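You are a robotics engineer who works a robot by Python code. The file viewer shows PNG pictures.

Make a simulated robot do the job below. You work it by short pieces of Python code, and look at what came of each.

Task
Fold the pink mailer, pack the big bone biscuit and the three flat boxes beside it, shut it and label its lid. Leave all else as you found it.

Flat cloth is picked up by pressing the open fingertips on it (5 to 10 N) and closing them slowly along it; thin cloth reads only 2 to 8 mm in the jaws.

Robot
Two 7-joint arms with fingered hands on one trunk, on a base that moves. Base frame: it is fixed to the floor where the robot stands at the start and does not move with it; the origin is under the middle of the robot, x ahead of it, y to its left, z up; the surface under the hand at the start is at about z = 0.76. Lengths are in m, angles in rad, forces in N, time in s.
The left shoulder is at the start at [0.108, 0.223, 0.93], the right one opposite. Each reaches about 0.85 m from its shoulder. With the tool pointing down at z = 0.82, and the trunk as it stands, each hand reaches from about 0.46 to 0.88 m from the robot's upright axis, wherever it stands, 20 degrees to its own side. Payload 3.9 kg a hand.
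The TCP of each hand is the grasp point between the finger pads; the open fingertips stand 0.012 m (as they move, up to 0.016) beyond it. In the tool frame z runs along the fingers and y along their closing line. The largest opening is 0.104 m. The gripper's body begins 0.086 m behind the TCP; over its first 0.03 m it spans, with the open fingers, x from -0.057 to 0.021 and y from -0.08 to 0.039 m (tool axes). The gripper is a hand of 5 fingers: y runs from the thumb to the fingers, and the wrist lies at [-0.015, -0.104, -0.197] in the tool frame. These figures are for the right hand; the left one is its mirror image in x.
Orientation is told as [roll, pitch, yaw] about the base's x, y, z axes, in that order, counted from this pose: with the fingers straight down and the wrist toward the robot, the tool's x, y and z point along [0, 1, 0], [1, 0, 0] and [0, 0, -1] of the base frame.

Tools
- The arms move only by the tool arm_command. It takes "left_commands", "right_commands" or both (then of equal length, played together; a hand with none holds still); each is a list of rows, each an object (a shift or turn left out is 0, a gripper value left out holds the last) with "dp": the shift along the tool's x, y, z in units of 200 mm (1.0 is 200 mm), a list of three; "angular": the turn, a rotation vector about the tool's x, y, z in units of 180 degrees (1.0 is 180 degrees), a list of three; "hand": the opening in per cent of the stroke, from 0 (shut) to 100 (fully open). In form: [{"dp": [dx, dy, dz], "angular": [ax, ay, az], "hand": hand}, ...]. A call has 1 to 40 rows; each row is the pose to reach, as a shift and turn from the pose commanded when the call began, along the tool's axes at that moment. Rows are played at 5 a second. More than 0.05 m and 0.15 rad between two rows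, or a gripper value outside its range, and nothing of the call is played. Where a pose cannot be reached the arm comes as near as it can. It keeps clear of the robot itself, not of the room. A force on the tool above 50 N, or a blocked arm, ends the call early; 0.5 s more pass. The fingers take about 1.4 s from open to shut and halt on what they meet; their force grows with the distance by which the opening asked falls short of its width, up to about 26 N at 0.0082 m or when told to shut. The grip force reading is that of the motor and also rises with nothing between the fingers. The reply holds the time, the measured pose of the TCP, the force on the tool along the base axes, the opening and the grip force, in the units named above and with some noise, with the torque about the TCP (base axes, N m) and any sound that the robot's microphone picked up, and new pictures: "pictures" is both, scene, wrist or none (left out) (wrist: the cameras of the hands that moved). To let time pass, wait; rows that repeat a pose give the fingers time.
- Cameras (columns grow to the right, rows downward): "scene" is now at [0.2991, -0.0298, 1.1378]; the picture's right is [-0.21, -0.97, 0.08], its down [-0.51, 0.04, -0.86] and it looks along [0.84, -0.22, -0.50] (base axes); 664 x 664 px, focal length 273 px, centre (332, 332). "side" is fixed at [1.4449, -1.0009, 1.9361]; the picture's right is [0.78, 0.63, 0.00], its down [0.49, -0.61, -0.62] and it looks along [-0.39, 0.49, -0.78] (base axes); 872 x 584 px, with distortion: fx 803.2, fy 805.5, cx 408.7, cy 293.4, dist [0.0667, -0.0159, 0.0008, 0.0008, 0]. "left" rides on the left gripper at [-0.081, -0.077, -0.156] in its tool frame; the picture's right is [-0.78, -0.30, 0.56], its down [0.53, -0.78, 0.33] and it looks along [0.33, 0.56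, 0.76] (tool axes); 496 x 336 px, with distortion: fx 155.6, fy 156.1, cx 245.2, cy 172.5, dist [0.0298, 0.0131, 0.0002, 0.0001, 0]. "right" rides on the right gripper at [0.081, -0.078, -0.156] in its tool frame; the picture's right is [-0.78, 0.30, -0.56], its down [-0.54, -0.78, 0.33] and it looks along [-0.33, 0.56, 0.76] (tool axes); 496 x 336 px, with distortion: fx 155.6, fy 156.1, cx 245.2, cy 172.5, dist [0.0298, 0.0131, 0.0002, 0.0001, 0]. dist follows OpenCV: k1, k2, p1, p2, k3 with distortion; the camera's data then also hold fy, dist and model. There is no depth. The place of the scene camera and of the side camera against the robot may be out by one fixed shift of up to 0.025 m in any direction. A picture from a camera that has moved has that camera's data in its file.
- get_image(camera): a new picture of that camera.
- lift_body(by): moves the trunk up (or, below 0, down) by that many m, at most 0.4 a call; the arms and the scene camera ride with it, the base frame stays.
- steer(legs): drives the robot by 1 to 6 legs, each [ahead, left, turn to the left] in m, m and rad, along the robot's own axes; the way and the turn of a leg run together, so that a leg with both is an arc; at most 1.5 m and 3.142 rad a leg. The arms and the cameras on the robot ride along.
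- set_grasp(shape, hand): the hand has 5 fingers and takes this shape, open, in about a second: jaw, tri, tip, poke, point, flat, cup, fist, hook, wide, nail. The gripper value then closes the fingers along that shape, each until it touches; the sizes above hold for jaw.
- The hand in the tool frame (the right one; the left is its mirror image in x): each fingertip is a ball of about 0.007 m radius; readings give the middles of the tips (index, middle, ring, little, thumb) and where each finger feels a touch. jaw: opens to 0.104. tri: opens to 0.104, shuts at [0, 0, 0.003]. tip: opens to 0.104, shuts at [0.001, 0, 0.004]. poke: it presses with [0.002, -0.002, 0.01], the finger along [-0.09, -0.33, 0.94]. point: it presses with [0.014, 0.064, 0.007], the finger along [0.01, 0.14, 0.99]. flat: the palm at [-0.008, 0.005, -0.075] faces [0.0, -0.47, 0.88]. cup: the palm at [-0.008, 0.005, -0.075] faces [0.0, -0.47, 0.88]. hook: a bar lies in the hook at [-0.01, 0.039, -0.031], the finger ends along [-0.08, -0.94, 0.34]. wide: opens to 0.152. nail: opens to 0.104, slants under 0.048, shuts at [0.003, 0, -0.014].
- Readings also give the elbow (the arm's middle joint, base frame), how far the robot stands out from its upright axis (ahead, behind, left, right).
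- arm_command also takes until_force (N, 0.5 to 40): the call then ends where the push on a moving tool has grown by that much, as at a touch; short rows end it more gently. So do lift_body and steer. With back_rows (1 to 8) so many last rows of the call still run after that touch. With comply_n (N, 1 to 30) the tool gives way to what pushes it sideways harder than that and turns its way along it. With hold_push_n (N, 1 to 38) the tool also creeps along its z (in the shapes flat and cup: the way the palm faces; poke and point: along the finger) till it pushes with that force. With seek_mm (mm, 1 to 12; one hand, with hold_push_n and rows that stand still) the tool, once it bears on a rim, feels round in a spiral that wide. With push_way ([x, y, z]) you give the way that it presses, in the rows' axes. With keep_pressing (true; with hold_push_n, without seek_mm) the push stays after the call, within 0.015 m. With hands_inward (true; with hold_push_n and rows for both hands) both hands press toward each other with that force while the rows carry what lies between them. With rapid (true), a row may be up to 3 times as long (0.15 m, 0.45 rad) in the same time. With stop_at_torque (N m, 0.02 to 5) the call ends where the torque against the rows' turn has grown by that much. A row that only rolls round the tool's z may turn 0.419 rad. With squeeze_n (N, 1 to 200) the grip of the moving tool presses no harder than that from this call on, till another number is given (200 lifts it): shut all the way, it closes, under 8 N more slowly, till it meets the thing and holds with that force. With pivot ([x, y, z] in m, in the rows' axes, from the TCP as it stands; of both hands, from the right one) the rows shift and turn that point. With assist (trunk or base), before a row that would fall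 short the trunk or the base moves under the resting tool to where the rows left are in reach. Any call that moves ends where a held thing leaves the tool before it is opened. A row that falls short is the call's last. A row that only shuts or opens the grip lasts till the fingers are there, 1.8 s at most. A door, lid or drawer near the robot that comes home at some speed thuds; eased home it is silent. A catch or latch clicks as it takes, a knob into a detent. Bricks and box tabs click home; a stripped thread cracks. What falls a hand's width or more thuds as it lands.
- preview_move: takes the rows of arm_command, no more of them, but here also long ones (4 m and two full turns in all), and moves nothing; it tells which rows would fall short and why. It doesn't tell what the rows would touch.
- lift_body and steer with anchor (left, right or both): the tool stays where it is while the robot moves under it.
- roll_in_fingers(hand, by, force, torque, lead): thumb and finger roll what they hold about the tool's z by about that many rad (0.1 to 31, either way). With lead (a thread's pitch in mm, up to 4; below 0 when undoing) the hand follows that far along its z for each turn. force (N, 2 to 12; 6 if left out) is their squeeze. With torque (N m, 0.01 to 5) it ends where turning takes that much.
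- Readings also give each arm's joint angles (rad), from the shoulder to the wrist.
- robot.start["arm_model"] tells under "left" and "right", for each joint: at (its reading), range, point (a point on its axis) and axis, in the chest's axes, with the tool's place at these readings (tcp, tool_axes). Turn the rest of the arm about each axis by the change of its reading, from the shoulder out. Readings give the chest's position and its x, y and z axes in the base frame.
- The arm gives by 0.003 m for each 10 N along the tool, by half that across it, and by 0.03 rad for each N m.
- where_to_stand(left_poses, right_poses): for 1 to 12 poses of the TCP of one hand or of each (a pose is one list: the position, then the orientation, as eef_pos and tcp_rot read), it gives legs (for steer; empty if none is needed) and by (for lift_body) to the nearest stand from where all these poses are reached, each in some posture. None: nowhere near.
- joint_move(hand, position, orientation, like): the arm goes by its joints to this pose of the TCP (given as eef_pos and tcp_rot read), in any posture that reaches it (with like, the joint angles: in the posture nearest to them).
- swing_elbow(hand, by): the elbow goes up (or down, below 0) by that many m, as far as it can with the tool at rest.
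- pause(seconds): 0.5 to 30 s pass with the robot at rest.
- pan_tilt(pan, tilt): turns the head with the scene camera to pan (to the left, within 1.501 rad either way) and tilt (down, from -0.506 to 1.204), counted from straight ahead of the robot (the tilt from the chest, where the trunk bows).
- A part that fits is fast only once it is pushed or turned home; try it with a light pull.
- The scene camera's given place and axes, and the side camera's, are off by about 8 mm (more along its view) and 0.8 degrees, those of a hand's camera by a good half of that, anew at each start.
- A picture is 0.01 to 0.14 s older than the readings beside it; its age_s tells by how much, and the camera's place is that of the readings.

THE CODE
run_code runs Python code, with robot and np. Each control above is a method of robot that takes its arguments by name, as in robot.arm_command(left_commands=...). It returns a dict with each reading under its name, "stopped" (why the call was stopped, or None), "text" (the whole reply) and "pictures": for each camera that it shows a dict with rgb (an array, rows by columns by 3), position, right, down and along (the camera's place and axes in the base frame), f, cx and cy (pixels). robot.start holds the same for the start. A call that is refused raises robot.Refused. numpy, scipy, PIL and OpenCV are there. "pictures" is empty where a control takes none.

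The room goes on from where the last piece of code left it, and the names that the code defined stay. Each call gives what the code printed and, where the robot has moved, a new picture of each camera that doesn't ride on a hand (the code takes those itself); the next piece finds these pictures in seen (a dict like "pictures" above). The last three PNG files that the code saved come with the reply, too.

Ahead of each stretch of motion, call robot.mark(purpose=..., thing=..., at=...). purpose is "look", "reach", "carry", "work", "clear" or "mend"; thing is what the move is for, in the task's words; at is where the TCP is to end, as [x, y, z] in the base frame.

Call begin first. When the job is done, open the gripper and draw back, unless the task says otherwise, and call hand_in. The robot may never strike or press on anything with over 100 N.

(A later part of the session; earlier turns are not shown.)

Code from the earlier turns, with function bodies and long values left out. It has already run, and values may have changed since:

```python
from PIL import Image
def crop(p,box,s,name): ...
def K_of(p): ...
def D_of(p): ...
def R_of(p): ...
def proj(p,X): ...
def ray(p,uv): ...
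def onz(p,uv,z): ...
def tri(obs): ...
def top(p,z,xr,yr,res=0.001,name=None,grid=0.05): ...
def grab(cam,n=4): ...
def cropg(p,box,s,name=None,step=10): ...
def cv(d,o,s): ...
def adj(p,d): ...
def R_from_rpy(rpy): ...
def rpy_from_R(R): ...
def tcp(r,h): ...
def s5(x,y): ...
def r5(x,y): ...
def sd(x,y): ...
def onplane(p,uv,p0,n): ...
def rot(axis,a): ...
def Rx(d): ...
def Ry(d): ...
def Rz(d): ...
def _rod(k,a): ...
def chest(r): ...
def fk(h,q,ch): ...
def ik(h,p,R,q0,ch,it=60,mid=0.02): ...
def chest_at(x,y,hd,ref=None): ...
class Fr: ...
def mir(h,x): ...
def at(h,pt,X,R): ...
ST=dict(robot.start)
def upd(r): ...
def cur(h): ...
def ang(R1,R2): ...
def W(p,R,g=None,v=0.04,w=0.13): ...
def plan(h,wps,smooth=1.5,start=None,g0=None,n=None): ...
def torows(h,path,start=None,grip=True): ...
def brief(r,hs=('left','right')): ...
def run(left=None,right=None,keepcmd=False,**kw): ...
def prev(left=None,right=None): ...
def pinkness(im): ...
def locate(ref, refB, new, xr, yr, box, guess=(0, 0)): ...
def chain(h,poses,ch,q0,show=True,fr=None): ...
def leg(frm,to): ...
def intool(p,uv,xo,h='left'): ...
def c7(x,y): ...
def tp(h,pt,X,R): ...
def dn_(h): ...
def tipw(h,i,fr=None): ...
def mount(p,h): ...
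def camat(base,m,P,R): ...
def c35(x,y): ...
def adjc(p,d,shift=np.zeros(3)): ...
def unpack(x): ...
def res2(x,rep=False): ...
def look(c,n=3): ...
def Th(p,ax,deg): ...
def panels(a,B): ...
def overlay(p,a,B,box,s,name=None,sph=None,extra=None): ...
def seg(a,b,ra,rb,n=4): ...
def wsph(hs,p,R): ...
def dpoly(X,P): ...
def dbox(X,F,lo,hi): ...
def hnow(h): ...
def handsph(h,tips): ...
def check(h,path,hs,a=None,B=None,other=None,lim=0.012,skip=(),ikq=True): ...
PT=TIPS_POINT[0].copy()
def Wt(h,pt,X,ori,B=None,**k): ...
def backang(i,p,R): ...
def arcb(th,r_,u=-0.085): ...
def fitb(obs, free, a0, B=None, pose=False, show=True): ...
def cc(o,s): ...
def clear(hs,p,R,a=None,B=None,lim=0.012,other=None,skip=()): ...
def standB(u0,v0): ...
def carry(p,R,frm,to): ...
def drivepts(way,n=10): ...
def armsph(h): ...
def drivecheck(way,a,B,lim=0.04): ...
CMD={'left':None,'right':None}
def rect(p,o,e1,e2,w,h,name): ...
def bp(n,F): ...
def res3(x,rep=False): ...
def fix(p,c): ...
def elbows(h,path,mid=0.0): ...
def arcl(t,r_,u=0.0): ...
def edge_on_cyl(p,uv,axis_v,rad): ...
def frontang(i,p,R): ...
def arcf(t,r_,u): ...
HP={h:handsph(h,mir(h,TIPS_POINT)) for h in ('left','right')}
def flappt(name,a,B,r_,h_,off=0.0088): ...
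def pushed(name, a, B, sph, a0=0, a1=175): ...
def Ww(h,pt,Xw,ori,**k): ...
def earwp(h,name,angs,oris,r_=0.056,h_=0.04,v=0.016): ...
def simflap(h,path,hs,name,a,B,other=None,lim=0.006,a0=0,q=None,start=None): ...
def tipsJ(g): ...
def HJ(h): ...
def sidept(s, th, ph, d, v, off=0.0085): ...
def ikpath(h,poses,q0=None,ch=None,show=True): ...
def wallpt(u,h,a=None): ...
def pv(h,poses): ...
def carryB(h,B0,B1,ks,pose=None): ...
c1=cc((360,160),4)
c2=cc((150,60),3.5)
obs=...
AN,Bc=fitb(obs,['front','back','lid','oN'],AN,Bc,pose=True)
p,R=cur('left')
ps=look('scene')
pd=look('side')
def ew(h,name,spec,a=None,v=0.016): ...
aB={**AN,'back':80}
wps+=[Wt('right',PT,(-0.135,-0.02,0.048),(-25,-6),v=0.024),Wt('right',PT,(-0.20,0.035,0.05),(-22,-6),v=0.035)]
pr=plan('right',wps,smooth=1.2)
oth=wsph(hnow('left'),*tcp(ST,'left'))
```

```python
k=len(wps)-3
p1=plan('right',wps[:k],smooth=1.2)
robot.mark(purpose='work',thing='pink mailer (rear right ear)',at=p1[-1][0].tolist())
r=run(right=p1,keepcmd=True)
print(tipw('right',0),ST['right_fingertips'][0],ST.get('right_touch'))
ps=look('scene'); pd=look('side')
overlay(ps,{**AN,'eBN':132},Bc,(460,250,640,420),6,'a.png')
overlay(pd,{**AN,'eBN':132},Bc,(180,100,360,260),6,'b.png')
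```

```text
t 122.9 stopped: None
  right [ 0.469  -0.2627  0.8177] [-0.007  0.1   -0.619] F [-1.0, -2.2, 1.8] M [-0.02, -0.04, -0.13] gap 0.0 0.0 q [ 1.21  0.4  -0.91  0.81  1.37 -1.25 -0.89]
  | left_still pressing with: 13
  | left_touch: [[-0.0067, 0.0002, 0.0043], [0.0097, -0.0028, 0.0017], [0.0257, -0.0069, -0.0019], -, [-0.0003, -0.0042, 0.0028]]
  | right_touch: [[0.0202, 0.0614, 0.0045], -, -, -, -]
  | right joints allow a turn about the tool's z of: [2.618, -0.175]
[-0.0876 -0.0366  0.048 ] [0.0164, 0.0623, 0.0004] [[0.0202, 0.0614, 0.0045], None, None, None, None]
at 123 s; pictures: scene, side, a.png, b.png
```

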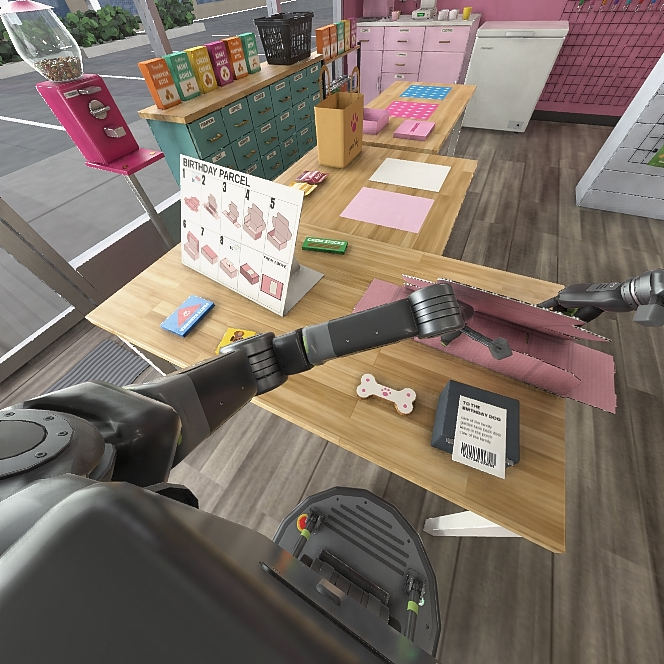

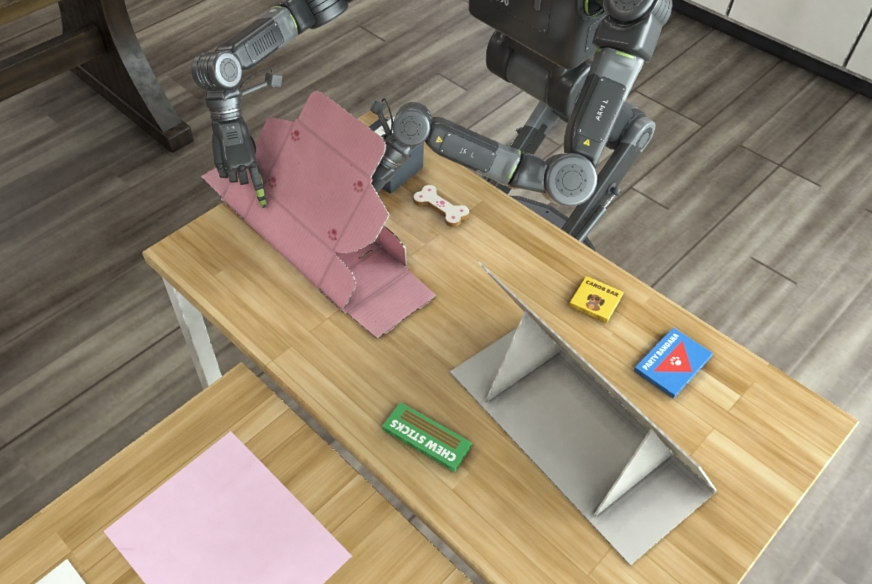

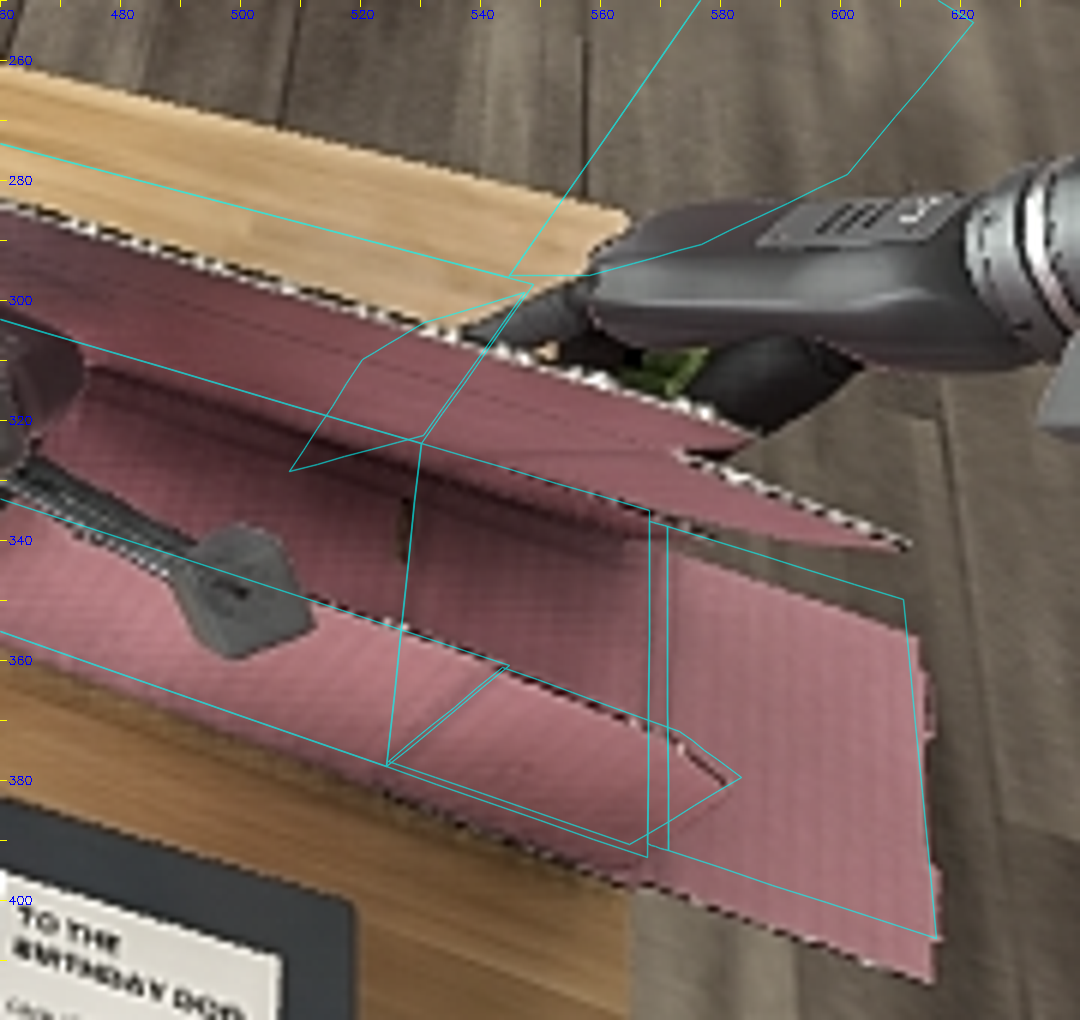

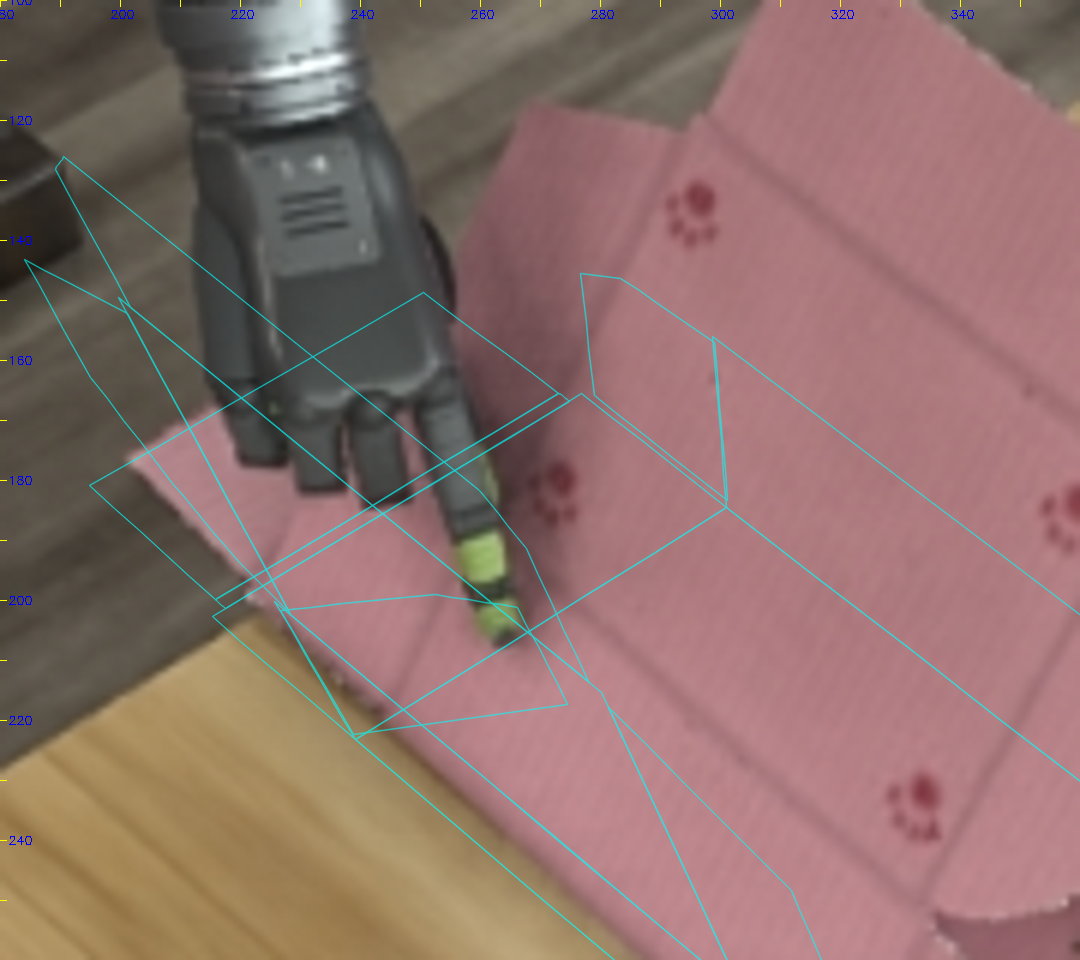

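```python
c1=cc((460,250),6); c2=cc((180,100),6)
obs=[(ps,'iN',2,c1(934,982)),(ps,'iN',1,c1(920,637)),(ps,'eFN',2,c1(735,785)),(ps,'wN',4,c1(912,547)),(pd,'iN',1,c2(125,460)),(pd,'wN',4,c2(528,103)),(pd,'lid',1,c2(697,115)),
(pd,'iF',2,(436,295.5)),(pd,'iF',1,(379,337.5)),(pd,'eBF',2,(355.5,283))]
A1,B1=fitb(obs,['front','back','lid'],{**AN,'back':125},Bc,pose=True)
overlay(ps,A1,B1,(380,250,640,430),4.5,'a.png')
overlay(pd,A1,B1,(180,80,450,345),4,'b.png')
pr_=look('right'); Image.fromarray(cropg(pr_,(0,0,496,336),2.3)).save('c.png')
```

```text
{'front': 98.3, 'back': 125.9, 'lid': 7.7} pose [-0.3  8.5 -1.9] res [0.4, 0.3, -0.3, 0.3, 0.2, -0.0, -0.7, -0.5, -0.0, -0.6, -0.4, 0.3, 0.2, 0.6, 0.3, -1.2, -1.0, -0.4, 0.6, 0.9]
at 123 s; pictures: a.png, b.png, c.png
```

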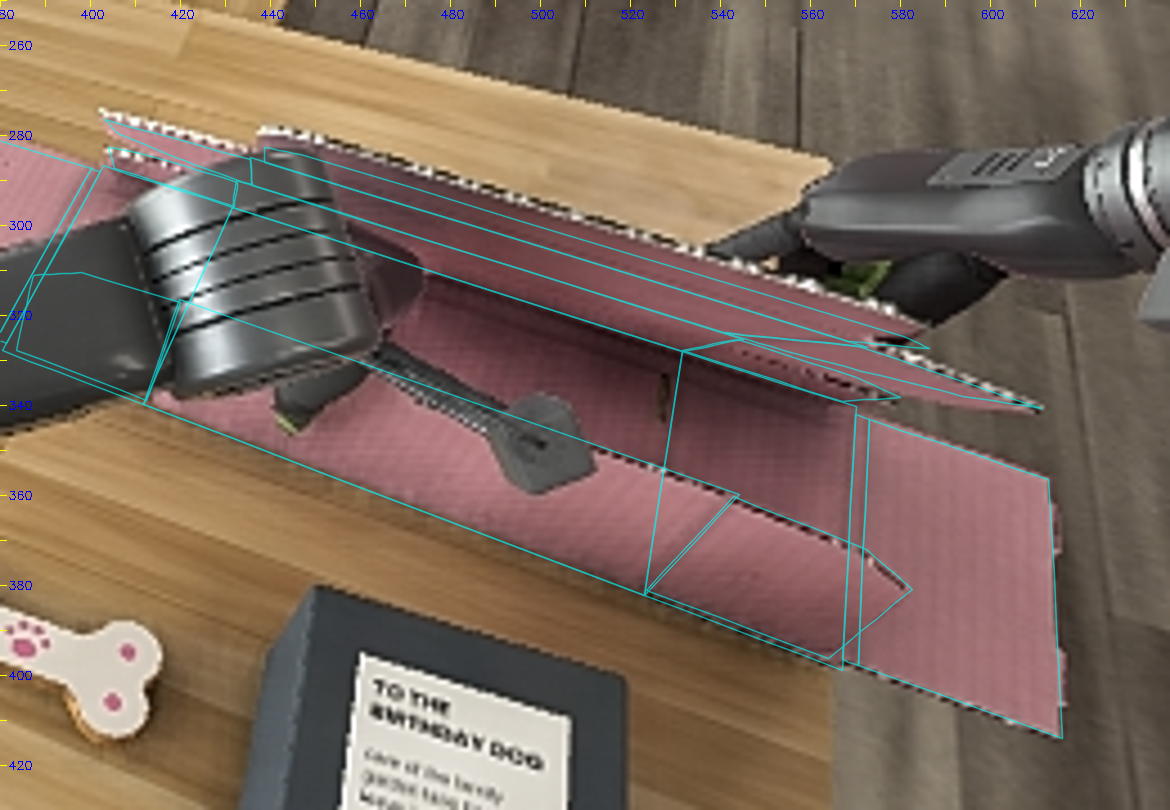

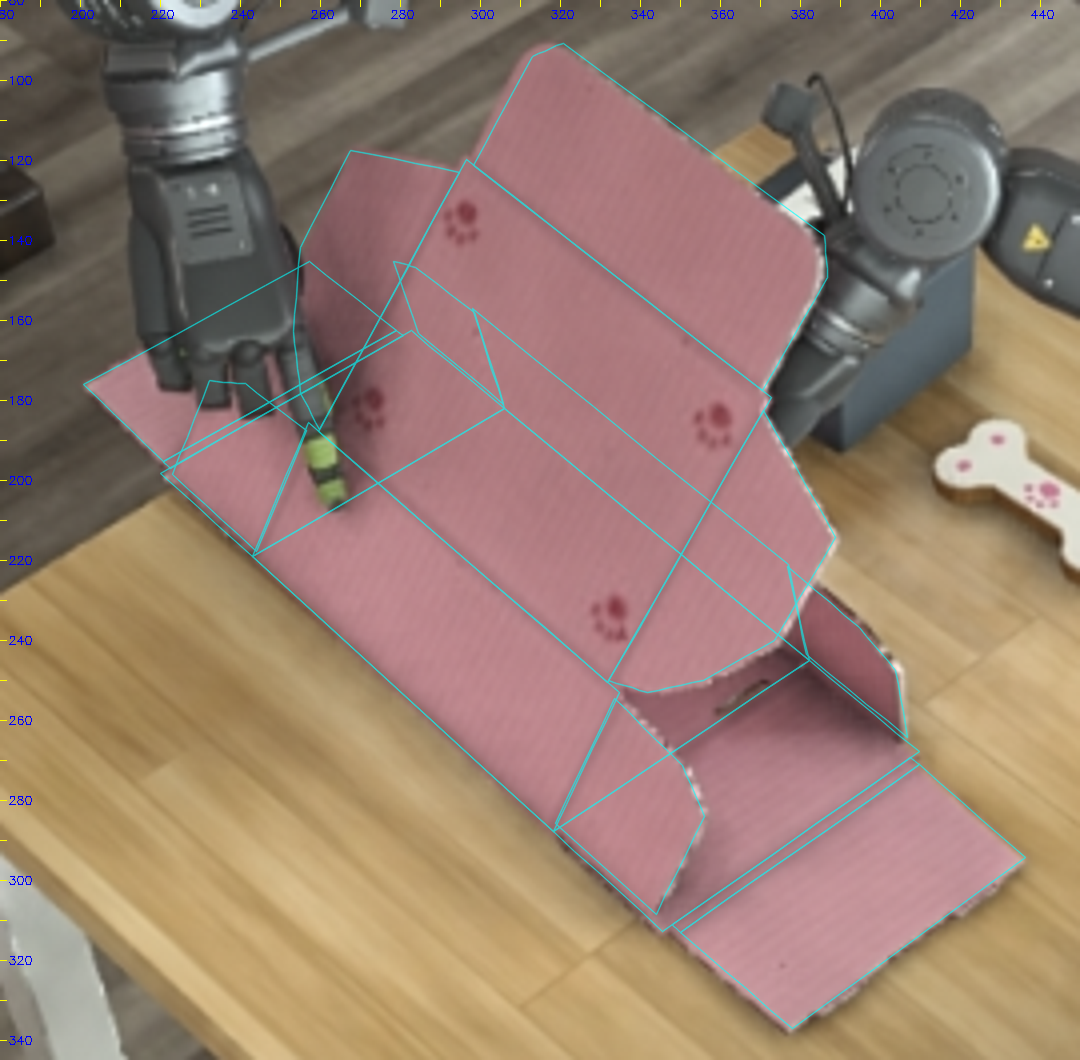

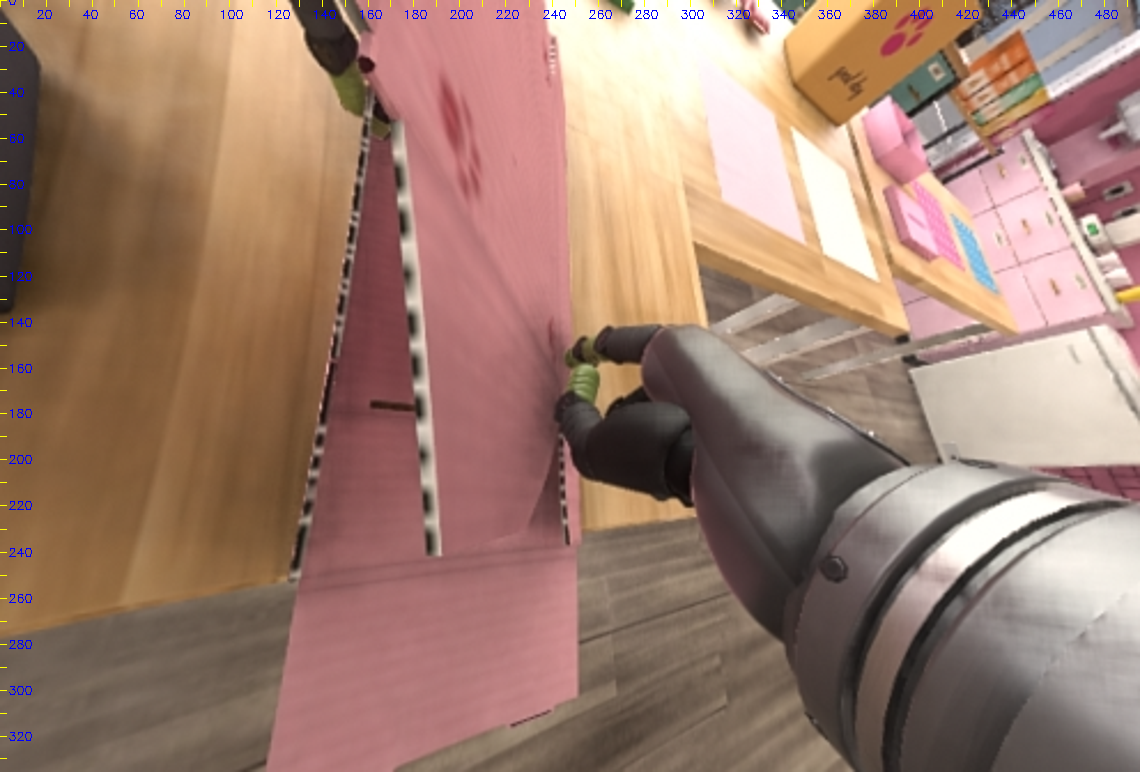

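```python
Bc=B1; AN={**A1}
print(np.round(Bc.ori(-90,0,30).T@np.eye(3),2), np.round([Bc.l(Bc.c+Bc.ori(-90,0,30)[:,i]) for i in range(3)],2))
def earcontact(h,name,a,X,ori,t0):
    p,R=at(h,PT,X,Bc.ori(*ori)); S_=wsph(HP[h],p,R); P=panels({**a,name:t0},Bc)[name]; d=dpoly(S_[:,:3],P)-S_[:,3]
    hh=Bc.l(S_[:,:3])[:,2]; hi=hh>Bc.l(X)[2]+0.016
    i=np.where(hi)[0][np.argmin(d[hi])]
    return int(round(d[i]*1000)),HP[h][1][i],round(float(hh[i]),3),p,R
aT={**AN,'back':90,'lid':1}
q0=np.array(ST['right_joint angles'])
for ori in [(-90,-18,30),(-90,-18,-30),(-75,-15,-30),(-75,-15,30),(-60,-10,-25),(-60,-10,25)]:
    out=[]
    for t in (0,25,50):
        X=flappt('eBN',{**aT,'eBN':t},Bc,0.065,0.014); d,nm,hh,p,R=earcontact('right','eBN',aT,X,ori,t)
        c=clear(HP['right'],p,R,{**aT,'eBN':t},Bc,0.008,None,skip=('eBN',)); q,e,an,P=ik('right',p,R,q0,chest(ST),100)
        out.append((t,d,nm,hh,c,round(e,3),round(q[3],2)))
    print(ori); [print('    ',o) for o in out]
```

```text
[[ 0.86 -0.13  0.5 ]
 [-0.15 -0.99  0.  ]
 [ 0.49 -0.08 -0.87]] [[ 0.87  0.    0.5 ]
 [ 0.   -1.    0.  ]
 [ 0.5   0.   -0.87]]
(-90, -18, 30)
     (0, 0, 'idx2', 0.04, {}, np.float64(0.0), np.float64(0.74))
     (25, 5, 'idx2', 0.04, {}, np.float64(0.0), np.float64(0.98))
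     (50, 10, 'idx2', 0.04, {}, np.float64(0.0), np.float64(1.16))
(-90, -18, -30)
     (0, -9, 'idx1', 0.066, {'wN': ('mid1', -4)}, np.float64(0.0), np.float64(0.9))
     (25, -10, 'idx2', 0.049, {}, np.float64(0.0), np.float64(1.1))
     (50, -8, 'idx2', 0.041, {}, np.float64(0.0), np.float64(1.23))
(-75, -15, -30)
     (0, -10, 'idx2', 0.048, {}, np.float64(0.0), np.float64(1.15))
     (25, -9, 'idx2', 0.041, {}, np.float64(0.0), np.float64(1.31))
     (50, -9, 'idx2', 0.034, {}, np.float64(0.0), np.float64(1.43))
(-75, -15, 30)
     (0, 2, 'idx2', 0.04, {}, np.float64(0.004), np.float64(0.23))
     (25, 7, 'idx2', 0.04, {}, np.float64(0.0), np.float64(0.66))
     (50, 11, 'idx2', 0.04, {}, np.float64(0.0), np.float64(0.92))
(-60, -10, -25)
     (0, -9, 'idx2', 0.042, {}, np.float64(0.0), np.float64(1.26))
     (25, -8, 'idx2', 0.034, {}, np.float64(0.0), np.float64(1.41))
     (50, -8, 'idx2', 0.034, {}, np.float64(0.0), np.float64(1.53))
(-60, -10, 25)
     (0, 1, 'idx2', 0.033, {}, np.float64(0.021), np.float64(0.31))
     (25, 5, 'idx2', 0.033, {}, np.float64(0.0), np.float64(0.38))
     (50, 7, 'idx2', 0.033, {}, np.float64(0.0), np.float64(0.76))
at 123 s; pictures: none, as the robot has not moved
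```

```python
oL=(-85,-18,30)
wps=[Wt('right',PT,(-0.15,-0.066,0.043),(-31,-6,3),v=0.018),Wt('right',PT,(-0.197,-0.096,0.032),(-48,-10,14),v=0.02),Wt('right',PT,(-0.192,-0.100,0.019),oL,v=0.02)]
pr=plan('right',wps,smooth=1.2)
for i,(p,R,g) in enumerate(pr):
    print(i,np.round(Bc.l(p+R@PT),3),clear(HP['right'],p,R,aT,Bc,0.008))
r=prev(right=pr)
if 'every row' in r['text']:
    robot.mark(purpose='mend',thing='pink mailer (rear right ear)',at=pr[-1][0].tolist())
    r=run(right=pr,keepcmd=True)
    print(tipw('right',0),ST['right_fingertips'][0])
    ps=look('scene'); pd=look('side')
    overlay(ps,aT,Bc,(380,160,660,440),4,'a.png')
    overlay(pd,aT,Bc,(170,80,450,345),4,'b.png')
```

```text
0 [-0.091 -0.054  0.05 ] {'eBN': ('ring1', 6), 'wN': ('palm', -16)}
1 [-0.108 -0.057  0.048] {'eBN': ('ring1', 4), 'wN': ('palm', -13)}
2 [-0.126 -0.061  0.046] {'eBN': ('ring1', 6), 'wN': ('palm', -4)}
3 [-0.144 -0.065  0.044] {'eBN': ('idx2', 7), 'wN': ('mid1', 6)}
4 [-0.16  -0.073  0.041] {'eBN': ('idx2', -2)}
5 [-0.177 -0.084  0.037] {'eBN': ('idx2', -6)}
6 [-0.193 -0.094  0.033] {'eBN': ('idx3', 5)}
7 [-0.195 -0.098  0.031] {}
8 [-0.194 -0.099  0.029] {}
9 [-0.193 -0.1    0.026] {}
10 [-0.192 -0.101  0.024] {}
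11 [-0.192 -0.1    0.02 ] {'eBN': ('th3', 7)}
12 [-0.192 -0.1    0.019] {'eBN': ('th3', 7)}
13 rows: right hand would fall short: row 6, 7, 8, 9, 10, 11 (row 6: the arm is stretched; short by 0.01 m and 0.087 rad; another posture of the arm reaches the last pose; with assist the robot looks for a place from which the rows are in reach)
right fingertips at the last pose, as now bent (base frame): [[0.418, -0.315, 0.781], [0.361, -0.262, 0.834], [0.345, -0.26, 0.831], [0.333, -0.261, 0.83], [0.403, -0.292, 0.813]]
at 123 s; pictures: scene, side
```

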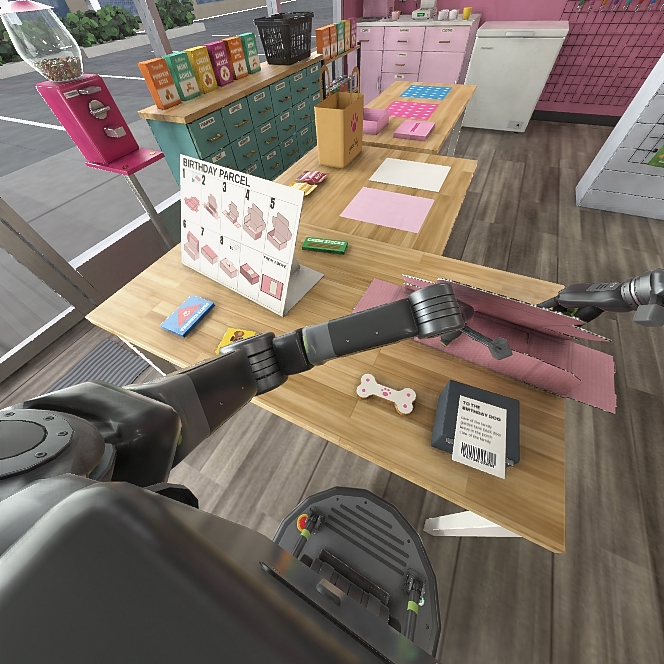

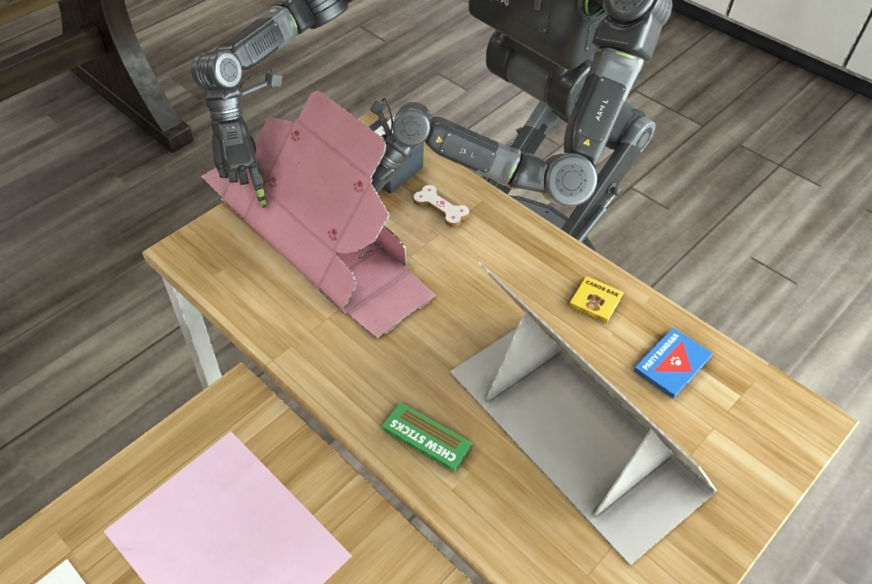

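```python
oL=(-88,-18,30)
wps=[Wt('right',PT,(-0.15,-0.064,0.043),(-36,-6,0),v=0.018),Wt('right',PT,(-0.203,-0.094,0.034),(-60,-8,5),v=0.02),Wt('right',PT,(-0.20,-0.099,0.025),(-80,-13,20),v=0.02),Wt('right',PT,(-0.192,-0.099,0.019),oL,v=0.02)]
pr=plan('right',wps,smooth=1.2)
for i,(p,R,g) in enumerate(pr):
    print(i,np.round(Bc.l(p+R@PT),3),clear(HP['right'],p,R,aT,Bc,0.008))
r=prev(right=pr)
if 'every row' in r['text']:
    robot.mark(purpose='mend',thing='pink mailer (rear right ear)',at=pr[-1][0].tolist())
    r=run(right=pr,keepcmd=True)
    print(tipw('right',0),ST['right_fingertips'][0])
    ps=look('scene'); pd=look('side')
    overlay(ps,aT,Bc,(380,160,660,440),4,'a.png')
    overlay(pd,aT,Bc,(170,80,450,345),4,'b.png')
```

```text
0 [-0.091 -0.054  0.05 ] {'eBN': ('ring1', 7), 'wN': ('palm', -18)}
1 [-0.11  -0.057  0.047] {'eBN': ('ring1', 6), 'wN': ('palm', -15)}
2 [-0.129 -0.06   0.045] {'wN': ('ring1', 1)}
3 [-0.147 -0.064  0.043] {'eBN': ('idx3', 8)}
4 [-0.163 -0.073  0.041] {'eBN': ('idx3', -1)}
5 [-0.179 -0.082  0.038] {'eBN': ('idx2', -9)}
6 [-0.196 -0.091  0.035] {'eBN': ('idx2', 0)}
7 [-0.202 -0.095  0.033] {'eBN': ('idx3', 8)}
8 [-0.201 -0.097  0.03 ] {}
9 [-0.2   -0.098  0.027] {}
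10 [-0.198 -0.099  0.024] {}
11 [-0.194 -0.099  0.021] {'eBN': ('th3', 7)}
12 [-0.192 -0.099  0.019] {'eBN': ('th3', 6)}
13 rows: every row is in reach
right fingertips at the last pose, as now bent (base frame): [[0.419, -0.314, 0.781], [0.364, -0.259, 0.834], [0.349, -0.255, 0.831], [0.336, -0.255, 0.83], [0.405, -0.291, 0.813]]
t 126.1 stopped: None
  right [ 0.4028 -0.2543  0.7903] [ 0.547  0.265 -1.535] F [-0.3, 0.0, 0.0] M [0.02, -0.01, 0.01] gap 0.0 0.0 q [ 1.15  0.46 -0.76  0.59  1.42 -1.19 -0.09]
  | left_still pressing with: 13
  | left_touch: [[-0.0062, 0.001, 0.0038], [0.0104, -0.0029, 0.0027], [0.0252, -0.005, -0.0012], -, [0.0004, -0.0037, 0.0027]]
  | right joints allow a turn about the tool's z of: [1.047, -0.175]
[-0.1906 -0.0963  0.0181] [0.0141, 0.0632, -0.0003]
at 126 s; pictures: scene, side, a.png, b.png
```

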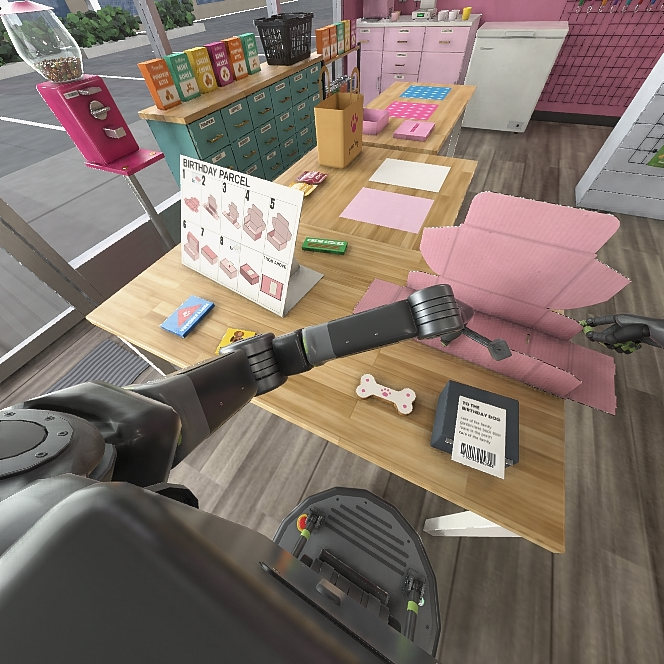

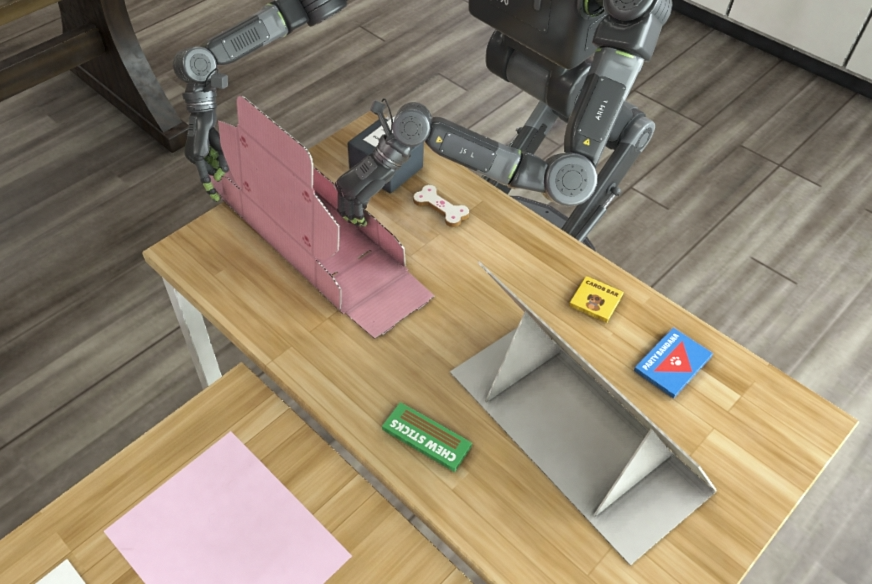

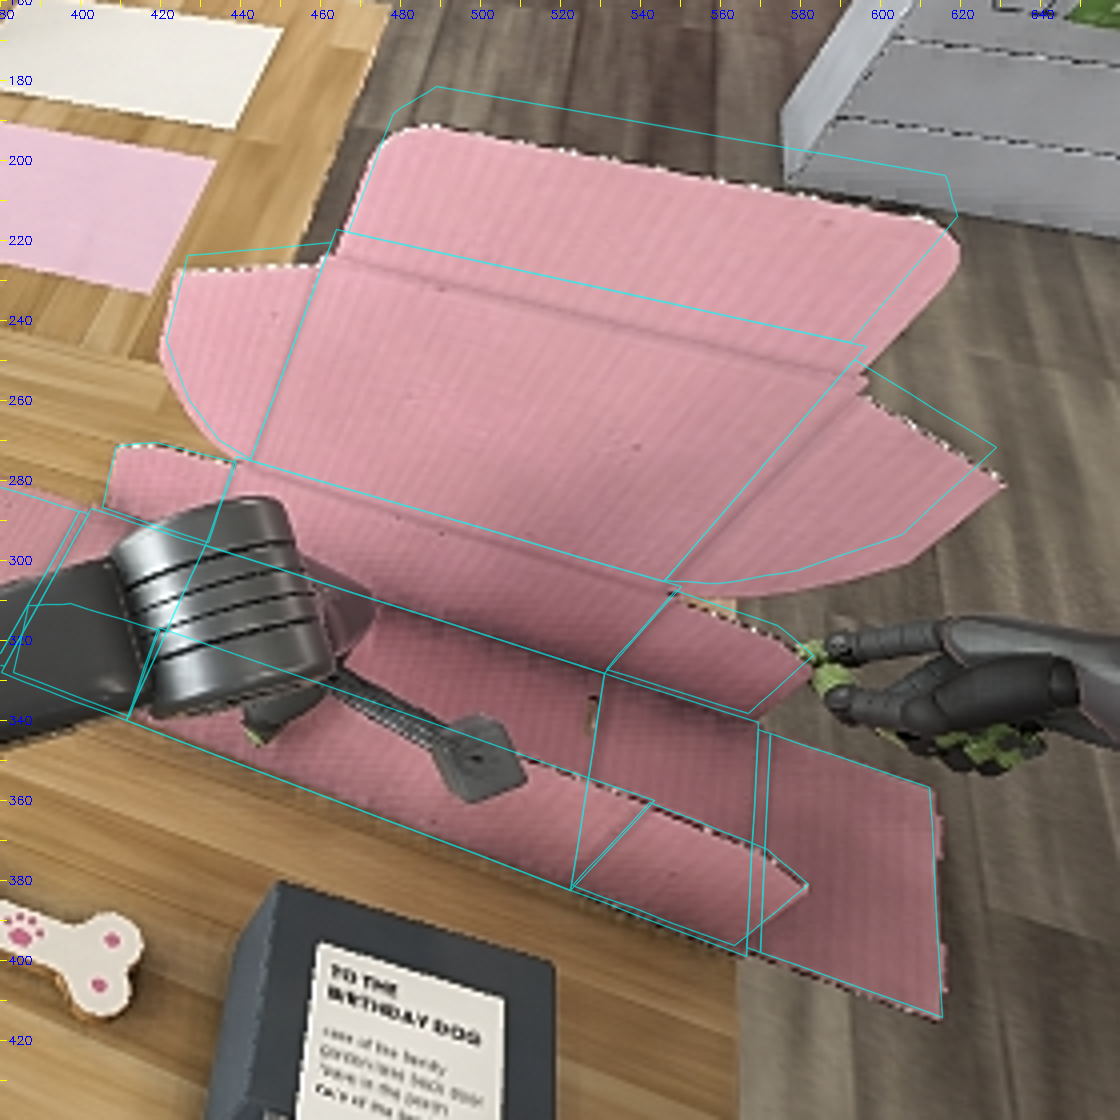

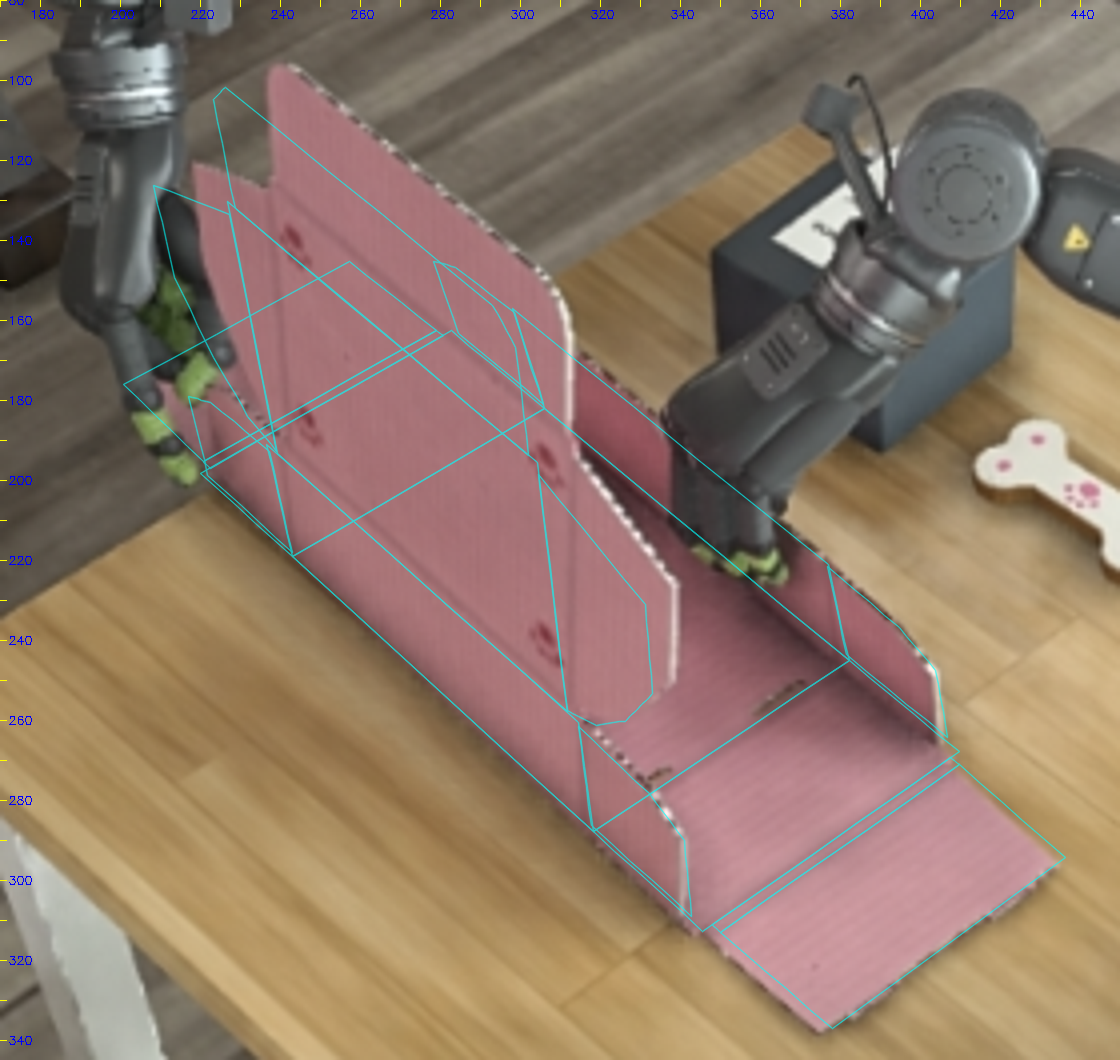

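```python
c1=cc((380,160),4); c2=cc((170,80),4)
obs=[(ps,'iN',2,c1(942,1017)),(ps,'iN',1,c1(932,788)),(ps,'eFN',2,c1(808,887)),(ps,'wN',4,c1(1005,486)),(ps,'wF',4,c1(176,270)),(ps,'eBF',2,c1(115,447)),(ps,'lid',1,c1(867,381)),
(pd,'iF',2,c2(1057,869)),(pd,'iF',1,c2(822,1033)),(pd,'wN',4,c2(194,163)),(pd,'wF',4,c2(676,583)),(pd,'eBF',2,c2(685,838)),(pd,'eFF',2,c2(937,672))]
AN,Bc=fitb(obs,['front','back','lid'],{**aT},Bc,pose=True)
PT=np.array([0.0141,0.0635,-0.0003]); HP['right']=hnow('right'); HP['left']=handsph('left',mir('left',np.array(ST['right_fingertips'])))
aB={**AN,'back':91}
spec=[(8,0.064,0.015,oL),(25,0.064,0.015,oL),(48,0.064,0.015,(-85,-16,28))]
pr=plan('right',ew('right','eBN',spec,aB,v=0.014),smooth=1.0)
oth=wsph(hnow('left'),*tcp(ST,'left'))
simflap('right',pr,HP['right'],'eBN',aB,Bc,oth,lim=0.008)
r=prev(right=pr)
if 'every row' in r['text']:
    robot.mark(purpose='work',thing='pink mailer (rear right ear)',at=pr[-1][0].tolist())
    r=run(right=pr,keepcmd=True)
    print(tipw('right',0),ST['right_fingertips'][0])
    ps=look('scene'); pd=look('side'); pw=look('right')
    overlay(ps,{**aB,'eBN':48},Bc,(470,230,660,420),6,'a.png')
    overlay(pd,{**aB,'eBN':48},Bc,(170,80,450,345),4,'b.png')
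    overlay(pw,{**aB,'eBN':48},Bc,(100,20,400,300),4,'c.png')
```

```text
{'front': 94.7, 'back': 96.6, 'lid': 0.8} pose [-0.7 -2.4 -0.7] res [-0.5, 0.3, 0.0, 0.3, -0.3, 0.6, -1.3, -1.0, 0.6, 1.4, 0.5, 0.4, -0.2, 0.5, -0.1, -1.0, -0.6, 0.3, -0.2, 0.6, 0.1, 0.2, 0.0, -0.2, -0.7, -0.2]
eBN [1, 10, 21, 32, 43, 48] q [ 0.95  0.65 -0.78  1.11  1.37 -1.15  0.18] elbow [0.31 0.16 0.98]
6 rows: every row is in reach
right fingertips at the last pose, as now bent (base frame): [[0.447, -0.264, 0.779], [0.396, -0.207, 0.833], [0.38, -0.204, 0.831], [0.367, -0.205, 0.829], [0.436, -0.239, 0.811]]
t 127.8 stopped: None
  right [ 0.4333 -0.2     0.7861] [ 0.503  0.238 -1.52 ] F [0.0, -1.2, 0.7] M [-0.01, -0.02, -0.05] gap 0.0 0.0 q [ 0.95  0.67 -0.81  1.14  1.38 -1.13  0.2 ]
  | left_still pressing with: 13
  | left_touch: [[-0.0075, 0.0009, 0.0039], [0.0093, -0.0033, 0.0036], [0.0265, -0.0058, -0.0008], -, [-0.0004, -0.0035, 0.0035]]
  | right_touch: [[0.0177, 0.0611, 0.0038], -, -, -, -]
  | right joints allow a turn about the tool's z of: [1.745, -0.873]
[-0.1671 -0.0377  0.015 ] [0.0138, 0.0636, -0.0005]
at 128 s; pictures: scene, side, a.png, b.png, c.png
```

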